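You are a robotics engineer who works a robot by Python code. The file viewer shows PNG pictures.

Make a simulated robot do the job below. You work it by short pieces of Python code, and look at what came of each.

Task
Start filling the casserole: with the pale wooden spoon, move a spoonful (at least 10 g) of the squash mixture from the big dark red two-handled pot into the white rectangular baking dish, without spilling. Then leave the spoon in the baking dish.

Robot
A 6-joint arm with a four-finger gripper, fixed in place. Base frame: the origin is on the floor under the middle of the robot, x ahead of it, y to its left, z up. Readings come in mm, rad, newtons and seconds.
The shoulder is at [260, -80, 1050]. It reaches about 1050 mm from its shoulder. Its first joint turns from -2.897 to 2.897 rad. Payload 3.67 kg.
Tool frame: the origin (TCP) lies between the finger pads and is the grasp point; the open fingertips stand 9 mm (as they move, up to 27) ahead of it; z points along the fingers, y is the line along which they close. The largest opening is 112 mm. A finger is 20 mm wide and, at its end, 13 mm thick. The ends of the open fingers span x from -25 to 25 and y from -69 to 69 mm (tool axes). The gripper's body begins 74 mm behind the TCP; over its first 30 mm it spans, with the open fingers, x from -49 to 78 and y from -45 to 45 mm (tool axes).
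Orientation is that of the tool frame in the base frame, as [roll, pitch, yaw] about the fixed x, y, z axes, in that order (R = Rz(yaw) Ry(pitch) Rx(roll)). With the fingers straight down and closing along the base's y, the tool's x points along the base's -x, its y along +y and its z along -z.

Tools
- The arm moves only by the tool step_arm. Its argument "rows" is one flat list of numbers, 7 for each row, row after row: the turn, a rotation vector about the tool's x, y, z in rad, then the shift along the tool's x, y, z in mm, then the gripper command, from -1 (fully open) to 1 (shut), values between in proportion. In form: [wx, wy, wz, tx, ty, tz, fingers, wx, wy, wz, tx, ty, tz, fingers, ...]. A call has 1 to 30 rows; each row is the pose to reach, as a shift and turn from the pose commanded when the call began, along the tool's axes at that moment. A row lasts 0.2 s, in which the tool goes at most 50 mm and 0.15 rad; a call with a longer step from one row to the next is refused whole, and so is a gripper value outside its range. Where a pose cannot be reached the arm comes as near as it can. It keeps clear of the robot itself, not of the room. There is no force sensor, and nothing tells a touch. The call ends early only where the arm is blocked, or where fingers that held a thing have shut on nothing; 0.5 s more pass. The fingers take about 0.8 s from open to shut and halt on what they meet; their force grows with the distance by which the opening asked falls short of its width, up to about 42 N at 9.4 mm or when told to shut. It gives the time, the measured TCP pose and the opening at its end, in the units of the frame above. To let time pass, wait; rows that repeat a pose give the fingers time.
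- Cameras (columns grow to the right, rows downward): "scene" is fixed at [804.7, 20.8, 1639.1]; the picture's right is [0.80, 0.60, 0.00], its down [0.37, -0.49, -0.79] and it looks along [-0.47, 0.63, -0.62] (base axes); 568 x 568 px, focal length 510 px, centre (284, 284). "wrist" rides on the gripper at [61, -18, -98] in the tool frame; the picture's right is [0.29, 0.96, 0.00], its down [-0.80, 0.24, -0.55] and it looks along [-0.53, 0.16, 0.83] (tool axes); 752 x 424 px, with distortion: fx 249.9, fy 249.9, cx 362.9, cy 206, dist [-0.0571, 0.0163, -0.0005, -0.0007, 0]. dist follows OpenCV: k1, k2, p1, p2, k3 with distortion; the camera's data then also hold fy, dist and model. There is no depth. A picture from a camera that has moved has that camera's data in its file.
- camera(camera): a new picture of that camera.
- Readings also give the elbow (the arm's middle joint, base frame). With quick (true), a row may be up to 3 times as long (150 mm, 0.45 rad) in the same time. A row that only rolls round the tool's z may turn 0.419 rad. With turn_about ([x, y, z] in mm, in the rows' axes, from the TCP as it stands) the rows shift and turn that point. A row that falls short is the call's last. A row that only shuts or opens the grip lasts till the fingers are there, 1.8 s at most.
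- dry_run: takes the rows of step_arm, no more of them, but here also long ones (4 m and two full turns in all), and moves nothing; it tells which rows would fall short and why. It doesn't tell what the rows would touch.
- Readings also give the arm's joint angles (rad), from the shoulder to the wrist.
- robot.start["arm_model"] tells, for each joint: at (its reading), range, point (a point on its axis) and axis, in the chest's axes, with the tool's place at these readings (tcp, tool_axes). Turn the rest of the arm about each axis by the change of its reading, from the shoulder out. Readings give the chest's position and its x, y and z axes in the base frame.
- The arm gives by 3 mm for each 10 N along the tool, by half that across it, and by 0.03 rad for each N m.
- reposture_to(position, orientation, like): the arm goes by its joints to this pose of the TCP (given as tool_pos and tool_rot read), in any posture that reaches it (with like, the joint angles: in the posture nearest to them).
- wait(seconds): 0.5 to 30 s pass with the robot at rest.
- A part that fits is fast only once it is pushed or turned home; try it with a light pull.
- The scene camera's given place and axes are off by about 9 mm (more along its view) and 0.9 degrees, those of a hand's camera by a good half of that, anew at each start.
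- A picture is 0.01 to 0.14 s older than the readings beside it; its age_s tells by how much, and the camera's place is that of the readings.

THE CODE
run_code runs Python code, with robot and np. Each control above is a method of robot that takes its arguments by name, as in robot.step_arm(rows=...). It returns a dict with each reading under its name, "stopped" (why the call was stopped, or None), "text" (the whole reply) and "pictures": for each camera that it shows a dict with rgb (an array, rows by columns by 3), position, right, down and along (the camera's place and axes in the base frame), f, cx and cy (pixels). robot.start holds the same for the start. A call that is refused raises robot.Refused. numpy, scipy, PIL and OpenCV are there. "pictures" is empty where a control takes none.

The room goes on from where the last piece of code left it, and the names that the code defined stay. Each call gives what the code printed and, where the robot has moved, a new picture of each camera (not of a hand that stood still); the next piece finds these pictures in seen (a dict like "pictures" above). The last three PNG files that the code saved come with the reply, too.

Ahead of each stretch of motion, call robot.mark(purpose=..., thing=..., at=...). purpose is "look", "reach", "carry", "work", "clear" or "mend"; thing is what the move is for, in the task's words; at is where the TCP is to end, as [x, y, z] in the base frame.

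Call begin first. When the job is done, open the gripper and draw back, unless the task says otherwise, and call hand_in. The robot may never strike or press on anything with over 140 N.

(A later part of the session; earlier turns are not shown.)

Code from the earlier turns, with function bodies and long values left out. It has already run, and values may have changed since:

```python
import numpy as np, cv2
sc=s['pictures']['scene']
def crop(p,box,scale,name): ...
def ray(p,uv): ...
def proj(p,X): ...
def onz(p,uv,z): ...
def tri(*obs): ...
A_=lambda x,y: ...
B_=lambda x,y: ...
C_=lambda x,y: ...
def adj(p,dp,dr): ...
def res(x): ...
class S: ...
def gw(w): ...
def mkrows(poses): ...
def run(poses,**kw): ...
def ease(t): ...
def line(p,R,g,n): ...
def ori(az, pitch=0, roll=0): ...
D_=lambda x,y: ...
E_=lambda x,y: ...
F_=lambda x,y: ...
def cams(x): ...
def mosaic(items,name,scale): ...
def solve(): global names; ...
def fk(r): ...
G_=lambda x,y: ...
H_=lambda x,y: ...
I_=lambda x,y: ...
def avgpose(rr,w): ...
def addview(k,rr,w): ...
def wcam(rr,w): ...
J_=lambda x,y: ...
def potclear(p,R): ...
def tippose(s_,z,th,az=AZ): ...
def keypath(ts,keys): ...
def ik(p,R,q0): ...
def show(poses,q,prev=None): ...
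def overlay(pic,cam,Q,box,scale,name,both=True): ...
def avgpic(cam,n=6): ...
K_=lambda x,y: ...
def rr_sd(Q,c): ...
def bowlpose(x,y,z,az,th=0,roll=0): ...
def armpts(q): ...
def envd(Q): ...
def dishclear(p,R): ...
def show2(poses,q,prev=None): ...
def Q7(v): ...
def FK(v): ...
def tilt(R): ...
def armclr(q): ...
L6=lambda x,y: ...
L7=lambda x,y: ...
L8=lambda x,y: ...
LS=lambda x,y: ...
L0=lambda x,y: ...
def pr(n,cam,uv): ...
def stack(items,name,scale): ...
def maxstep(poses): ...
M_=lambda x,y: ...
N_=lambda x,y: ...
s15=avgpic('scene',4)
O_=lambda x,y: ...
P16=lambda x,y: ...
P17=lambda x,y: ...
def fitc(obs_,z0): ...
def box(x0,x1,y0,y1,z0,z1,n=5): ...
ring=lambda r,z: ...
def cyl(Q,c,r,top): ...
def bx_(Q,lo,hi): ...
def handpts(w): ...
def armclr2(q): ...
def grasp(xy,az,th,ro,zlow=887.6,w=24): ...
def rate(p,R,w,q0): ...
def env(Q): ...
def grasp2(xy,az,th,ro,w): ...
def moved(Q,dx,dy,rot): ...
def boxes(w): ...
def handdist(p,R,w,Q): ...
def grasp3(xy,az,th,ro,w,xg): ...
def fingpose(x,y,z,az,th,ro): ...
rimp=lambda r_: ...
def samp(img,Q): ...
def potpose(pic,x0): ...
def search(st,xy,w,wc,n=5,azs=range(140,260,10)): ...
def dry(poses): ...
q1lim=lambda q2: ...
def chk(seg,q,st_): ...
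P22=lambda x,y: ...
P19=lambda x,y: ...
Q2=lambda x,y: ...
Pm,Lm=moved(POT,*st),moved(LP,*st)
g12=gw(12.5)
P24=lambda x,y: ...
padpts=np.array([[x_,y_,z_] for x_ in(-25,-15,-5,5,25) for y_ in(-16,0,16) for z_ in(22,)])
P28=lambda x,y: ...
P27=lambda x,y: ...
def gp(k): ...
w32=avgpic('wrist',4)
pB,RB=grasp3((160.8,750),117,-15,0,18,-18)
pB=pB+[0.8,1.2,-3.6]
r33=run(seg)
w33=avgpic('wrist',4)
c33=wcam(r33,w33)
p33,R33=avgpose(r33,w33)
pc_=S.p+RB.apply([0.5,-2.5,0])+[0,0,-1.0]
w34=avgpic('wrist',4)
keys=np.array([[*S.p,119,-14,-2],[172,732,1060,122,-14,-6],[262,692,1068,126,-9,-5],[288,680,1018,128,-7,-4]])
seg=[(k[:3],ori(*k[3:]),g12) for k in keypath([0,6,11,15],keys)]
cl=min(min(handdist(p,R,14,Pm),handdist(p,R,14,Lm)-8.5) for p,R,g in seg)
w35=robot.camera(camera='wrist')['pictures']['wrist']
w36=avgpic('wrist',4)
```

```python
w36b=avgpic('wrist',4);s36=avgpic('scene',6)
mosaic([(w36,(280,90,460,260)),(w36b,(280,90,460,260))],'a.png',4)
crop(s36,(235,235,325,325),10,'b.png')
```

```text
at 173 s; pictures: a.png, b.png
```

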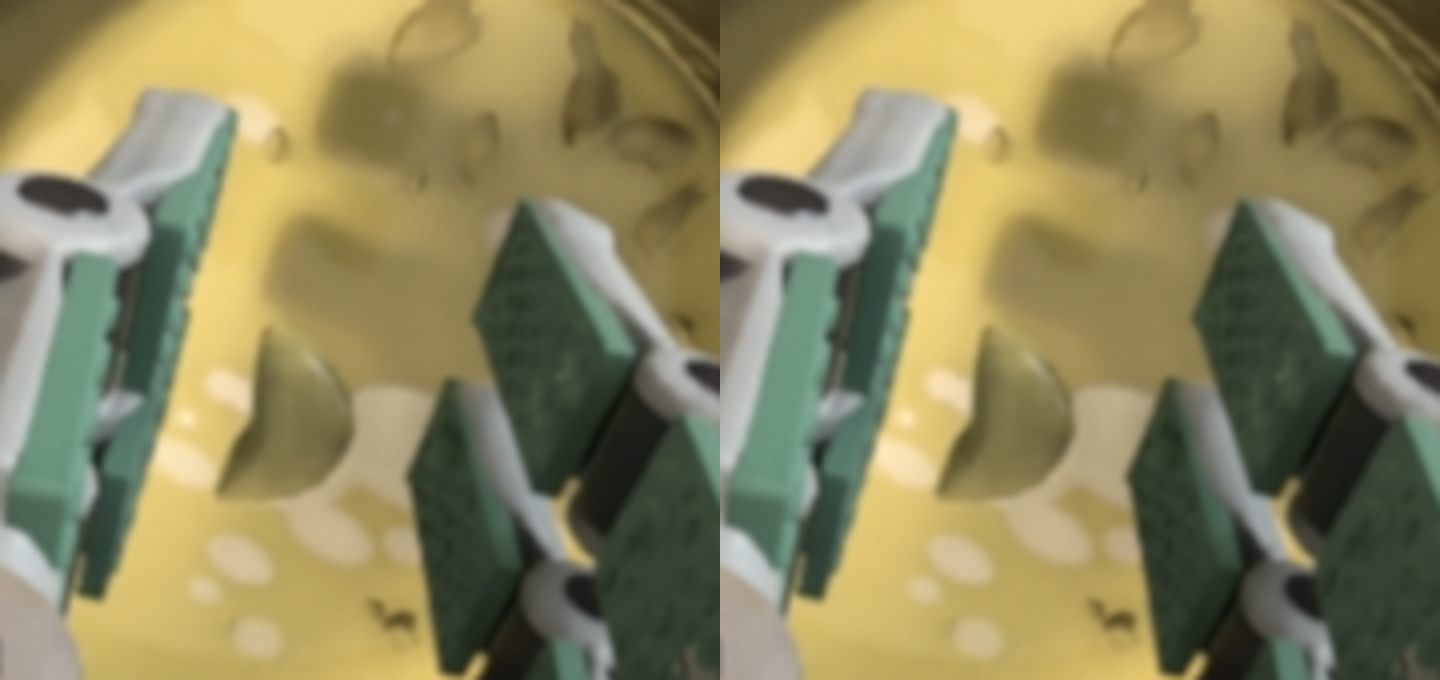

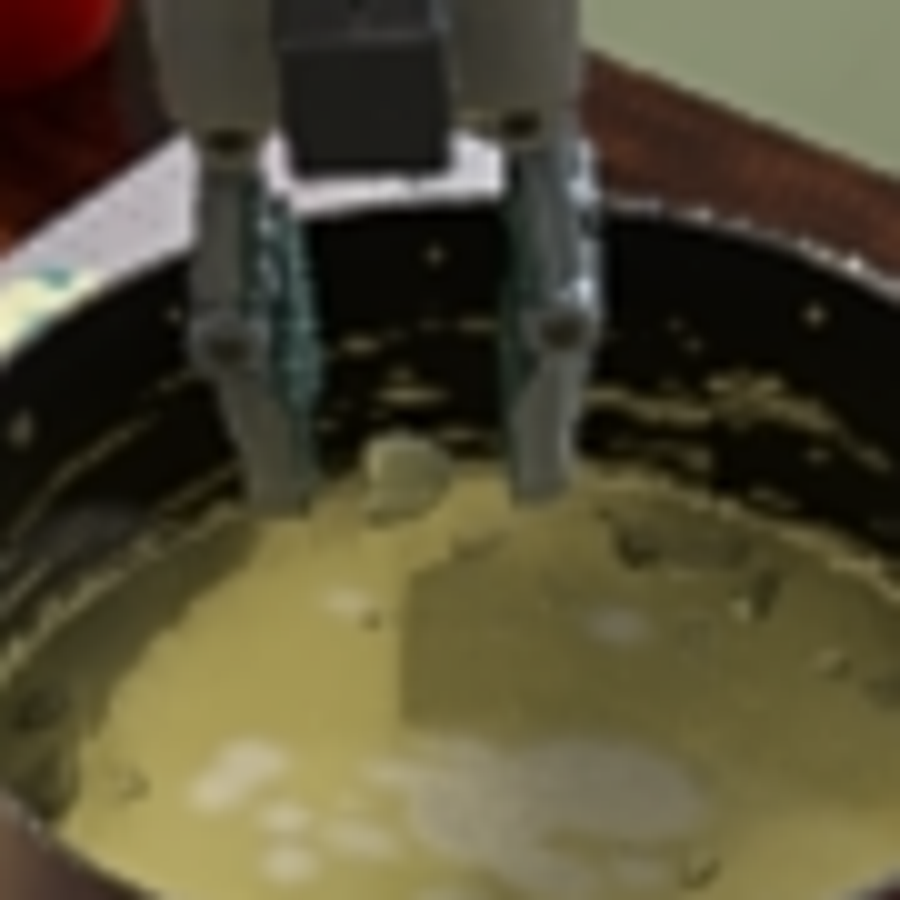

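```python
p0=S.p.copy();R0=S.R
seg=[(p0,R0,gw(13)),(p0+[1,-1,-8],R0,gw(13)),(p0+[2,-2,-18],R0,gw(13)),(p0+[3,-3,-26],R0,gw(40)),(p0+[4,-4,-32],R0,gw(40)),(p0+[5,-5,-35],R0,gw(40))]
cl=min(min(handdist(p,R,40,Pm),handdist(p,R,40,Lm)-8.5) for p,R,g in seg);print(cl);assert cl>7
robot.mark(purpose='mend',thing='put the fallen chunk back into the pot',at=[float(v) for v in seg[-1][0]])
r37=run(seg)
w37=avgpic('wrist',4);s37=avgpic('scene',4)
crop(w37,(260,70,480,270),4.5,'a.png');crop(s37,(235,245,325,335),10,'b.png')
```

```text
24.802420261232797
t: 174.6
tool_pos: [292.7, 672.3, 983.3]
tool_rot: [3.069, -0.12, 2.234]
width: 40.3
joint angles: [-1.618, 0.855, 0.0, 1.03, 0.012, 1.115, 2.524]
elbow: [245.1, 267.4, 1298.7]
joints allow a turn about the tool's z of: [0.349, -5.411]
chest position: [260.0, 1.3, 1048.1]
chest axes: [[1.0, 0.0, -0.001], [0.0, 1.0, -0.0017], [0.001, 0.0017, 1.0]]
stopped None
err [-0.3 -2.7  0.3] [-0.   -0.2  -0.02]
at 175 s; pictures: scene, wrist, a.png, b.png
```

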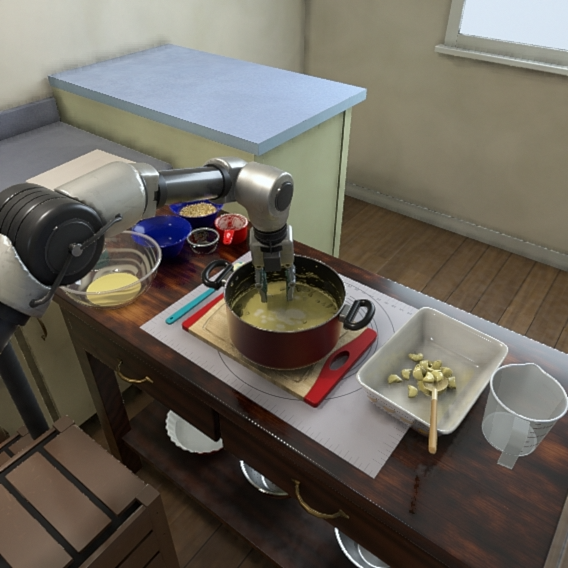

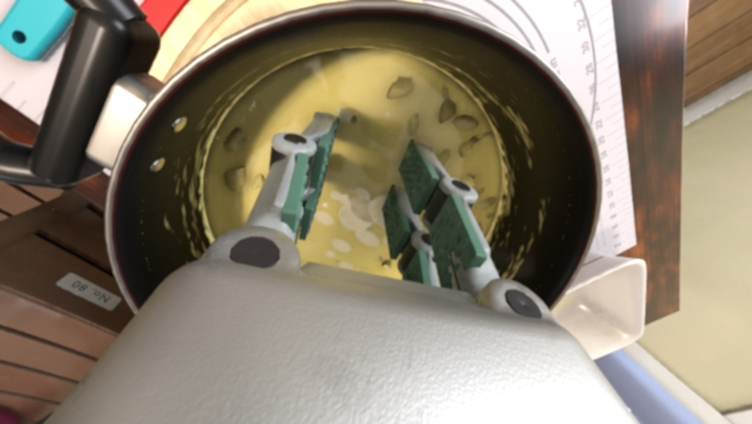

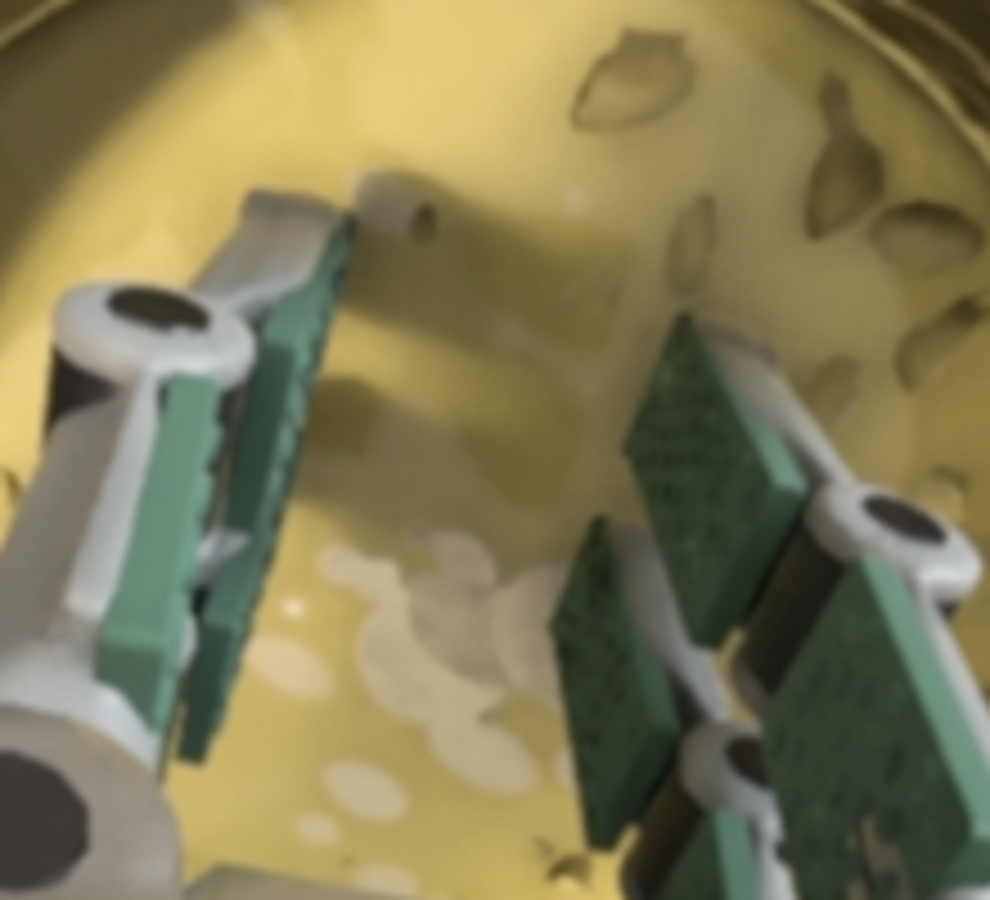

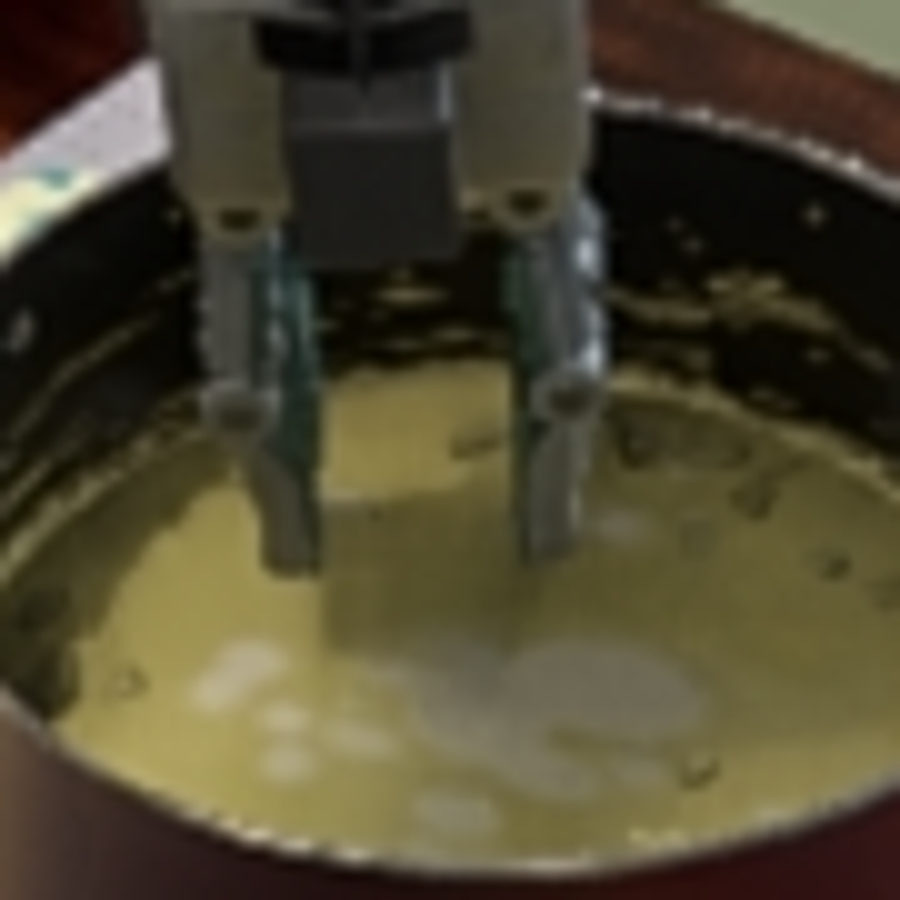

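```python
keys=np.array([[*S.p,128,-7,-4],[298,655,1075,130,-8,-4],[340,490,1200,140,-10,0]])
gs=[gw(40)]*4+np.linspace(gw(55),-1,5).tolist()+[-1.0]*10
seg=[(k[:3],ori(*k[3:]),g) for k,g in zip(keypath([0,4,12],keys),gs)]
cl=min(min(handdist(p,R,(1-g)*56,Pm),handdist(p,R,(1-g)*56,Lm)-8.5) for p,R,g in seg);print(cl,maxstep(seg));assert cl>7 and dry(seg).startswith('every')
robot.mark(purpose='clear',thing='pot and baking dish',at=[340,490,1200])
r38=run(seg)
w38=avgpic('wrist',4);s38=avgpic('scene',6)
crop(s38,(130,215,530,490),3,'a.png');crop(w38,(250,0,752,300),2.5,'b.png');stack([(w32,(40,0,740,400)),(w33,(40,0,740,400))],'c.png',2)
```

```text
29.206391682465387 (np.float64(35.81571934384333), 0.03489439790160746)
t: 180.1
tool_pos: [340.3, 488.5, 1201.0]
tool_rot: [3.14, -0.171, 2.441]
width: 112.1
joint angles: [-1.497, 0.314, 0.0, 1.351, 0.138, 1.374, 2.176]
elbow: [275.4, 88.0, 1440.8]
joints allow a turn about the tool's z of: [0.698, -5.061]
chest position: [262.3, 0.2, 1049.2]
chest axes: [[1.0, 0.0, -0.0011], [0.0, 1.0, -0.001], [0.0011, 0.001, 1.0]]
stopped None
err [ 0.3 -1.5  1. ] [-0.06 -0.21 -0.16]
at 180 s; pictures: scene, wrist, a.png, b.png, c.png
```

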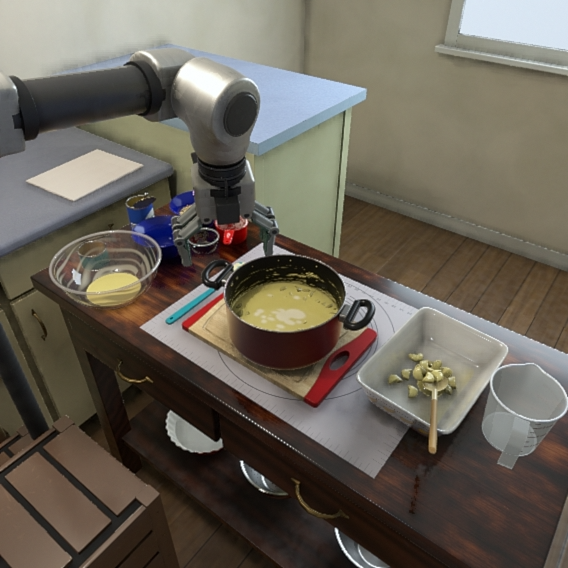

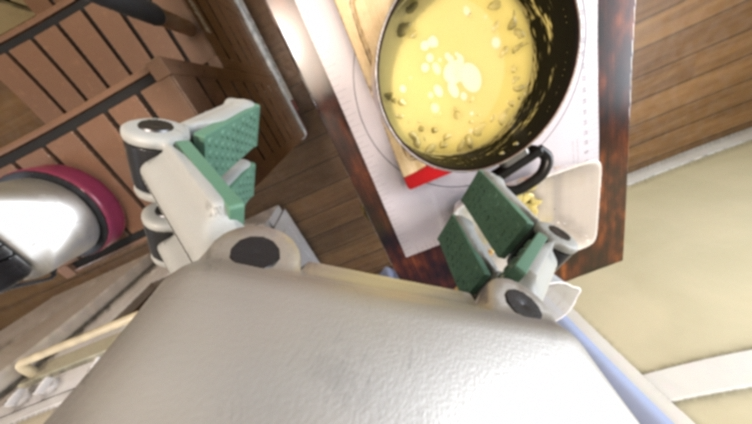

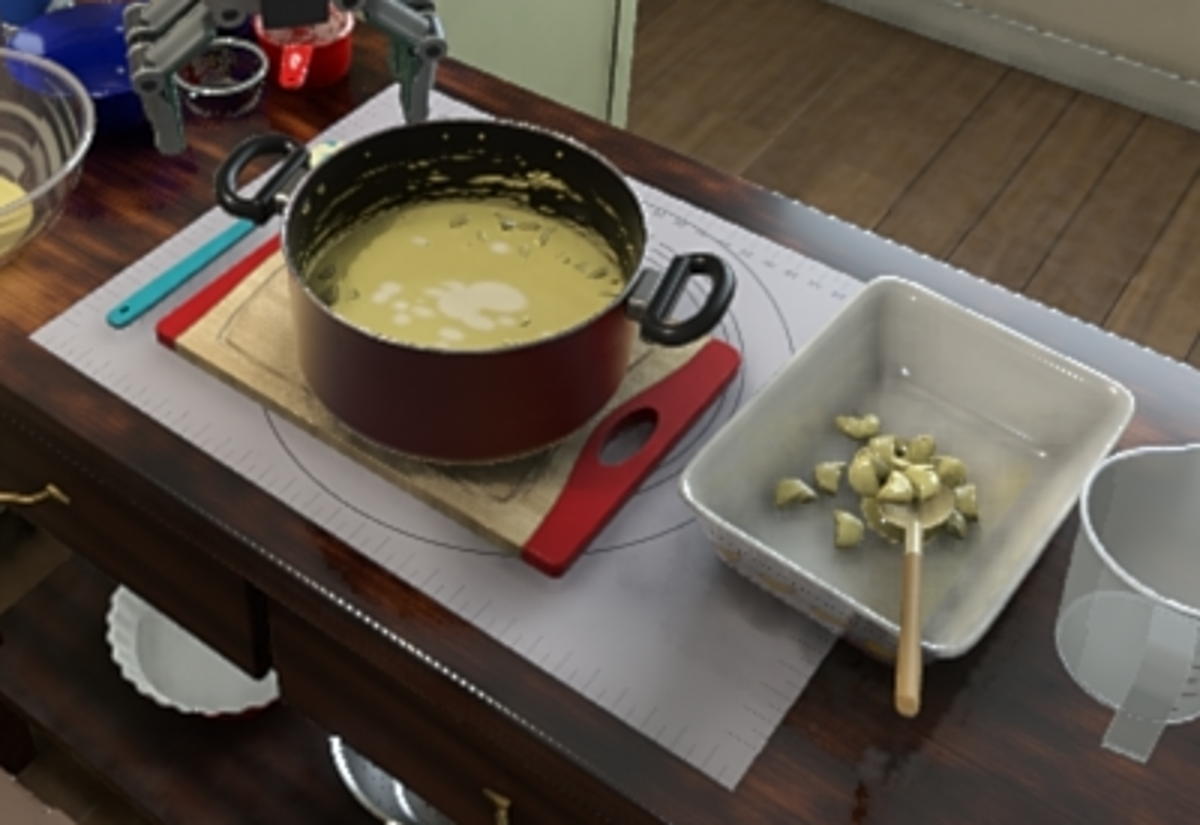

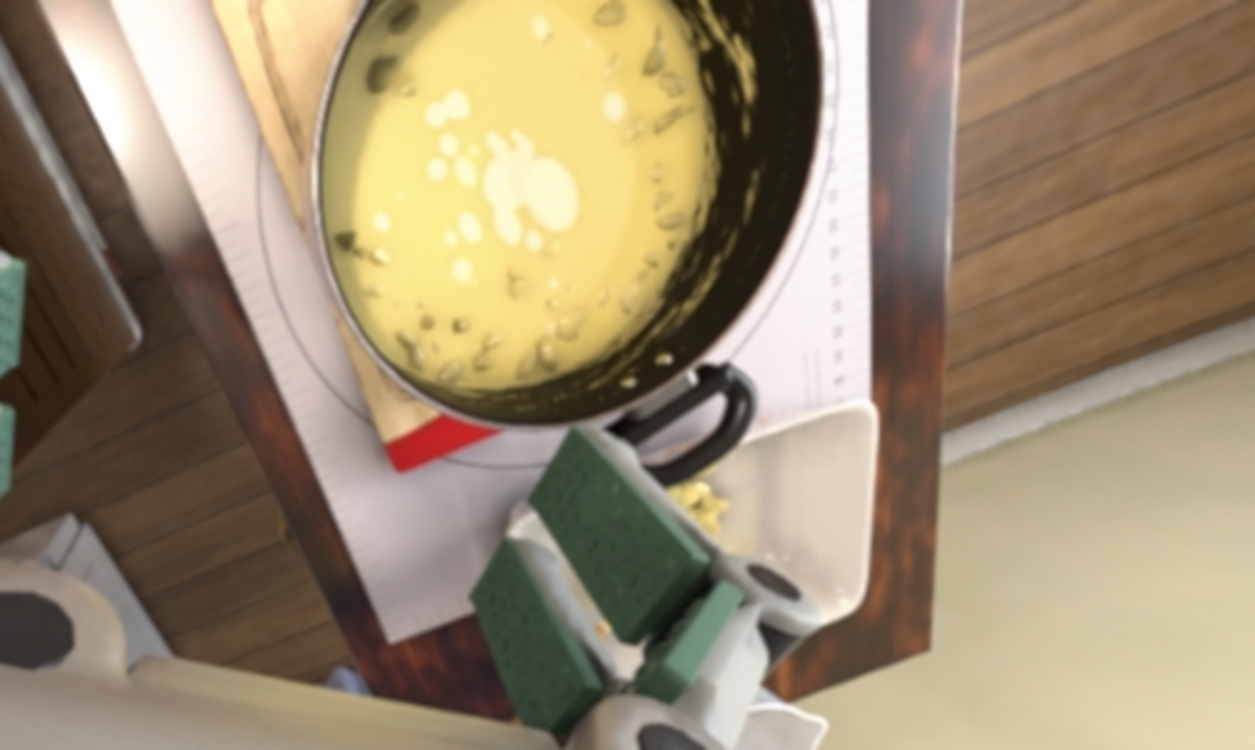

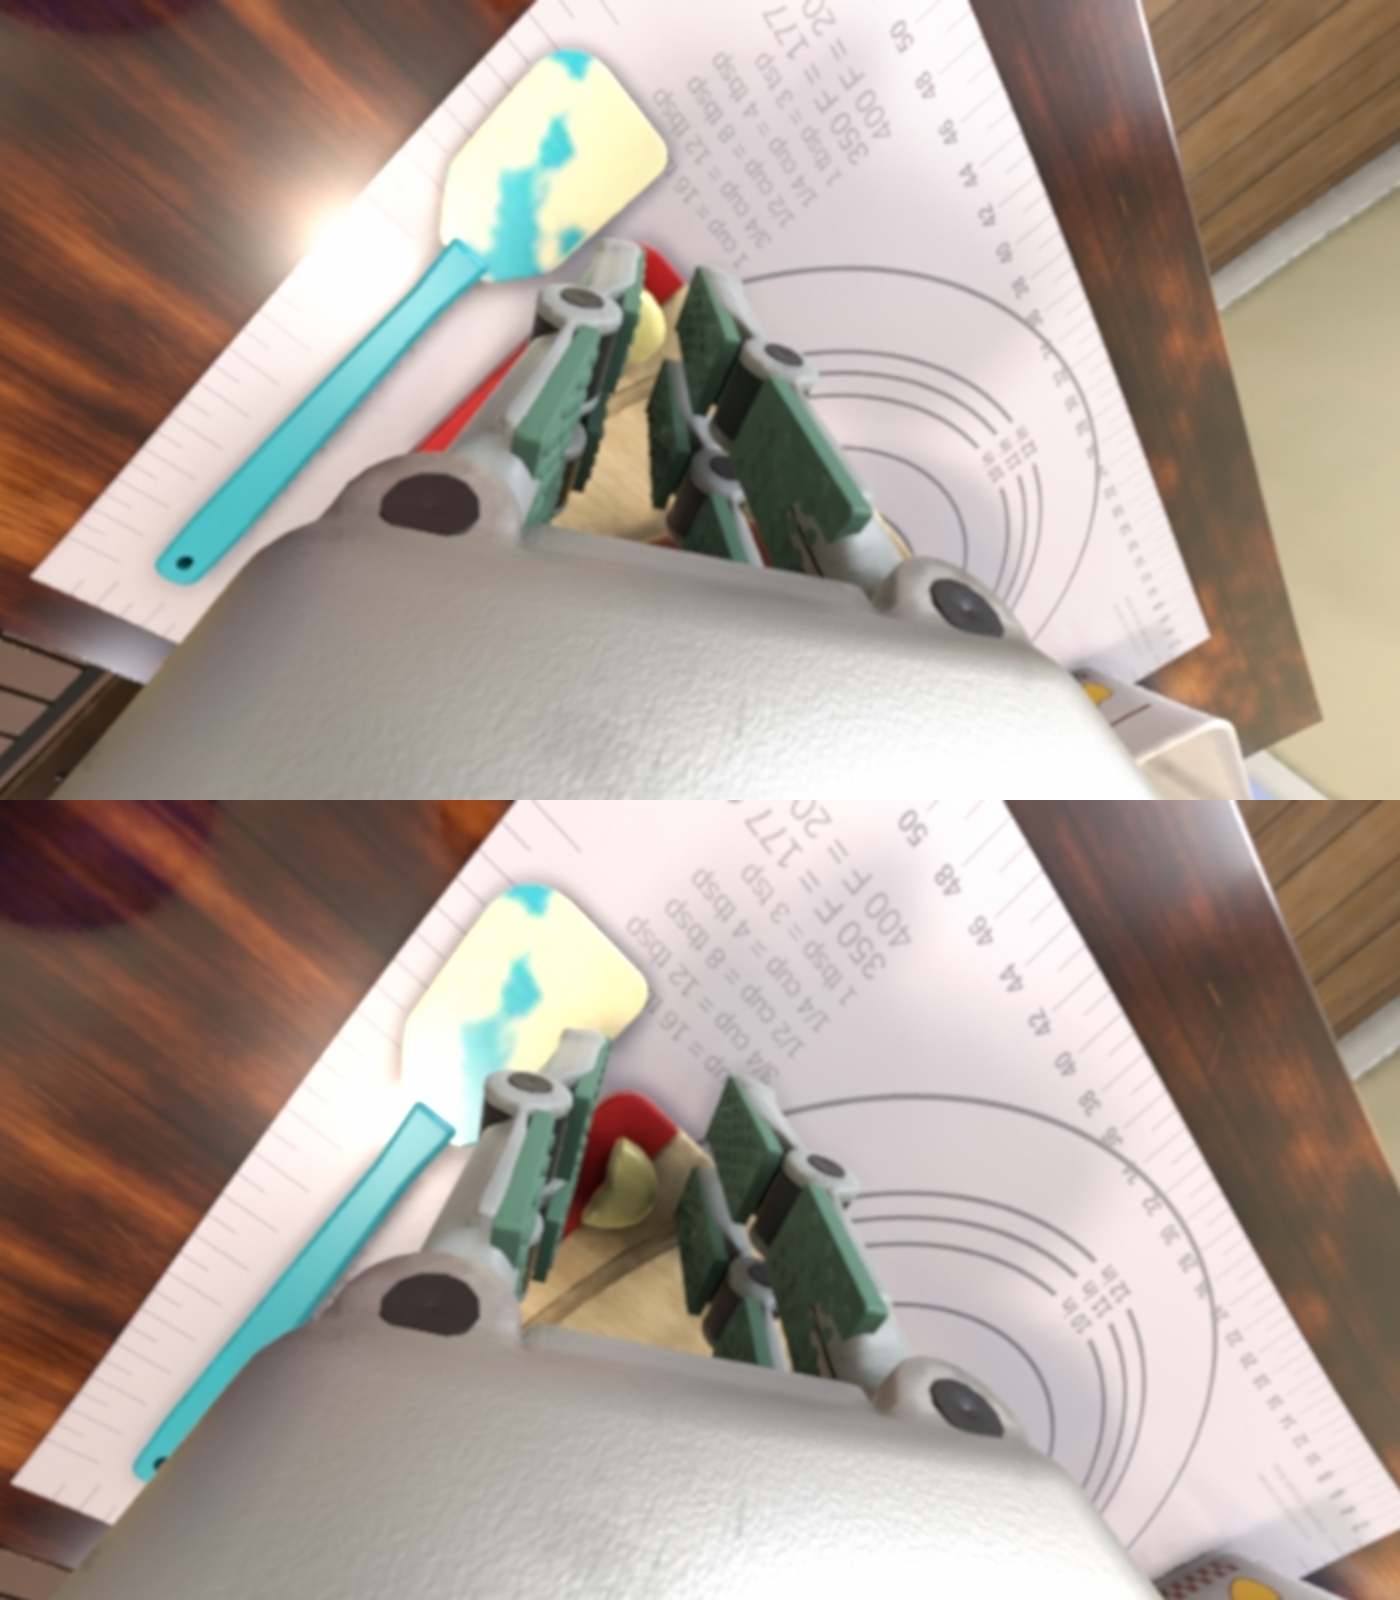

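```python
s39=avgpic('scene',8)
bx=(380,340,470,460)
mosaic([(s15,bx),(s37,bx),(s38,bx),(s39,bx)],'a.png',5)
bx=(405,348,468,405)
mosaic([(s37,bx),(s39,bx)],'b.png',12)
print('pot',potpose(s39,(14,-23,17)))
d=np.abs(s39['rgb']-np.asarray(sc['rgb'],float)).max(2);crop({'rgb':np.clip(d*2.5,0,255)},(0,170,568,568),2,'c.png')
```

```text
pot (14.0, -24.0, 16.25)
at 183 s; pictures: a.png, b.png, c.png
```

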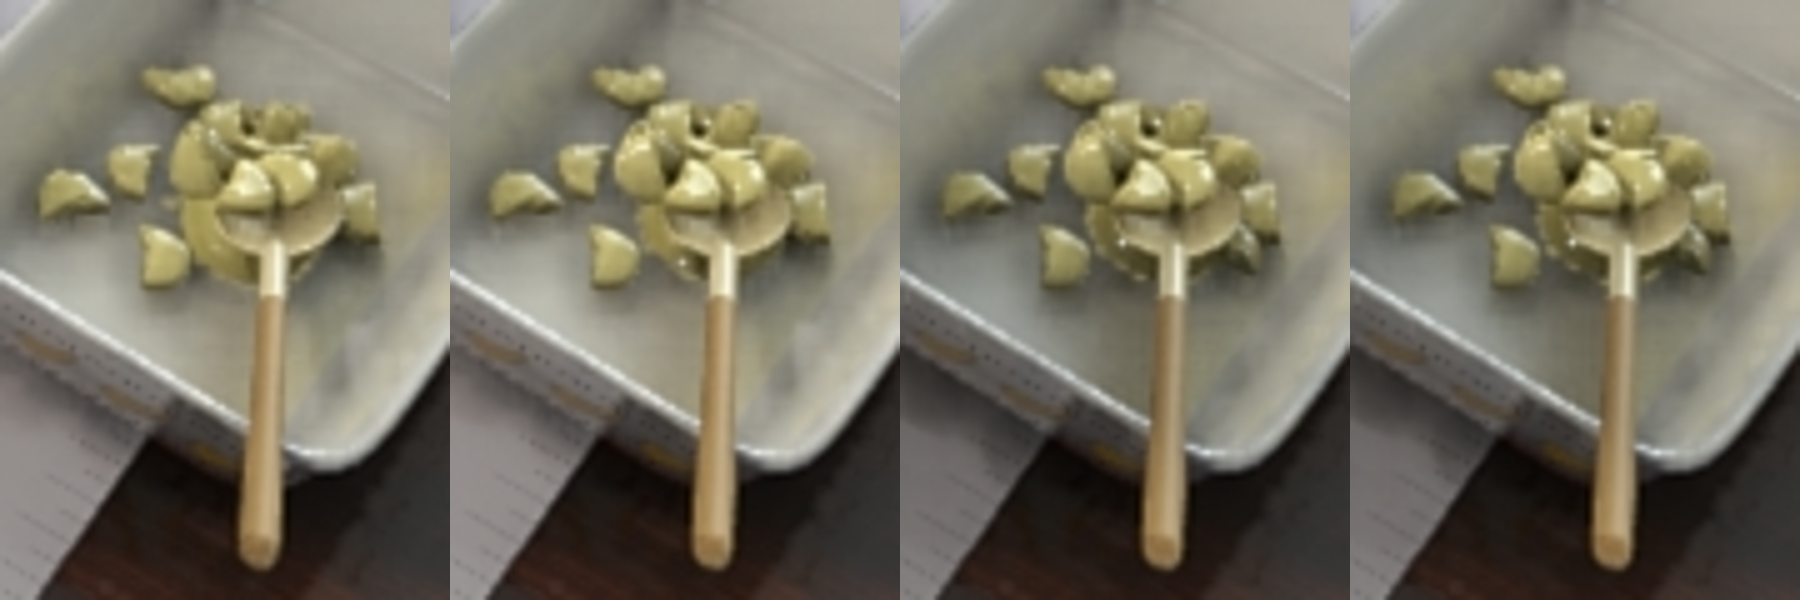

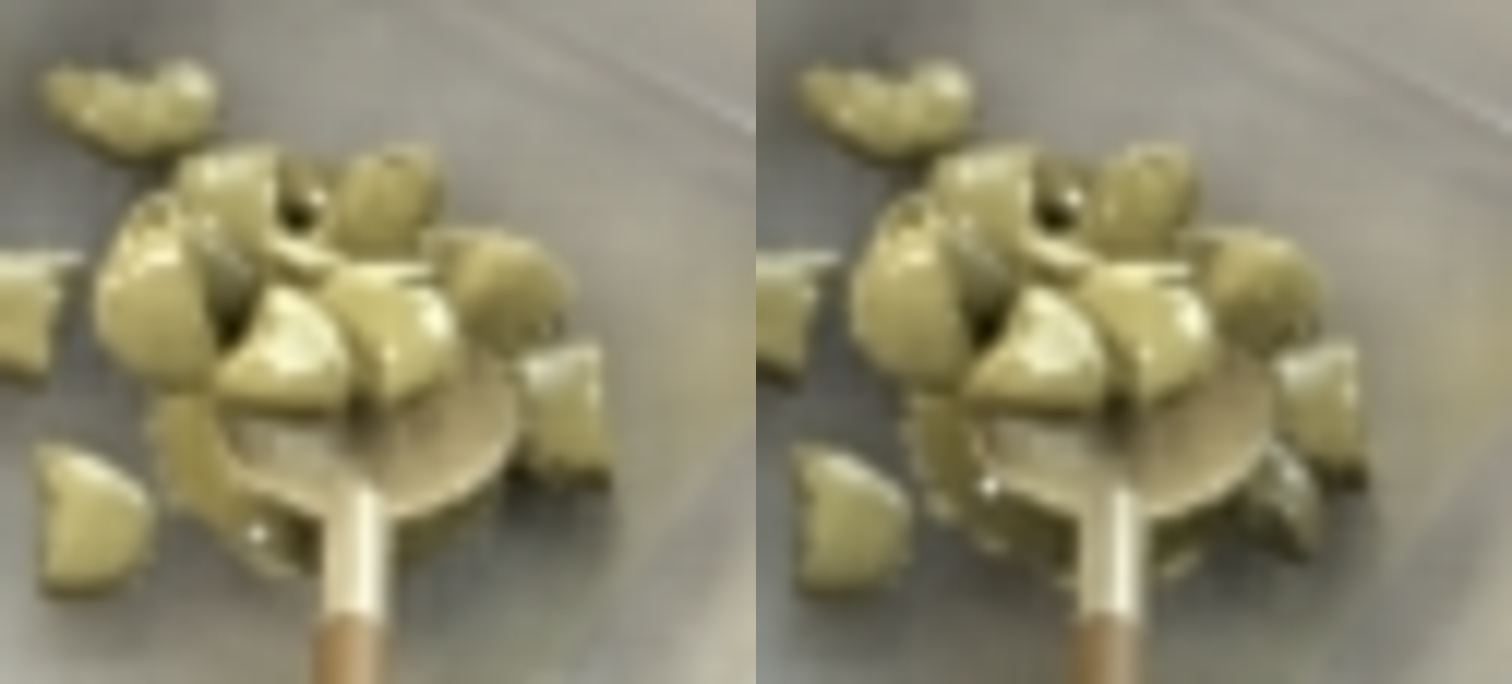

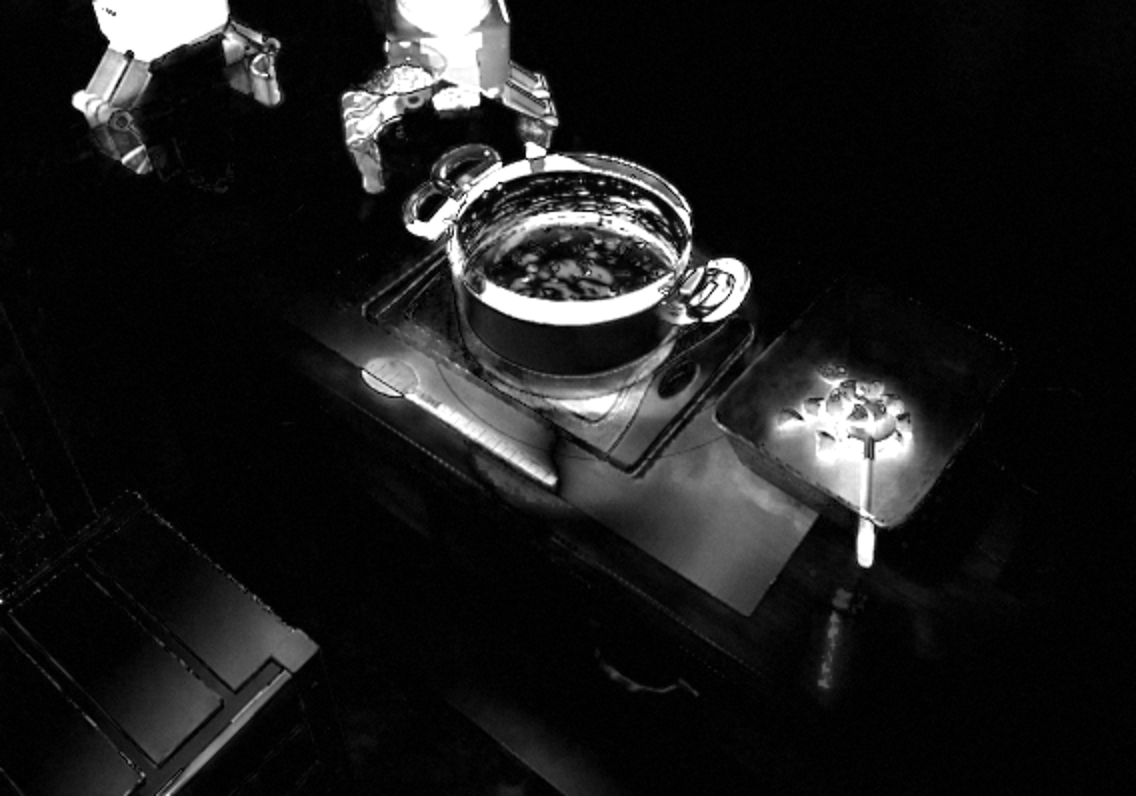

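Request:
hand_in()

```text
Handed in.
```

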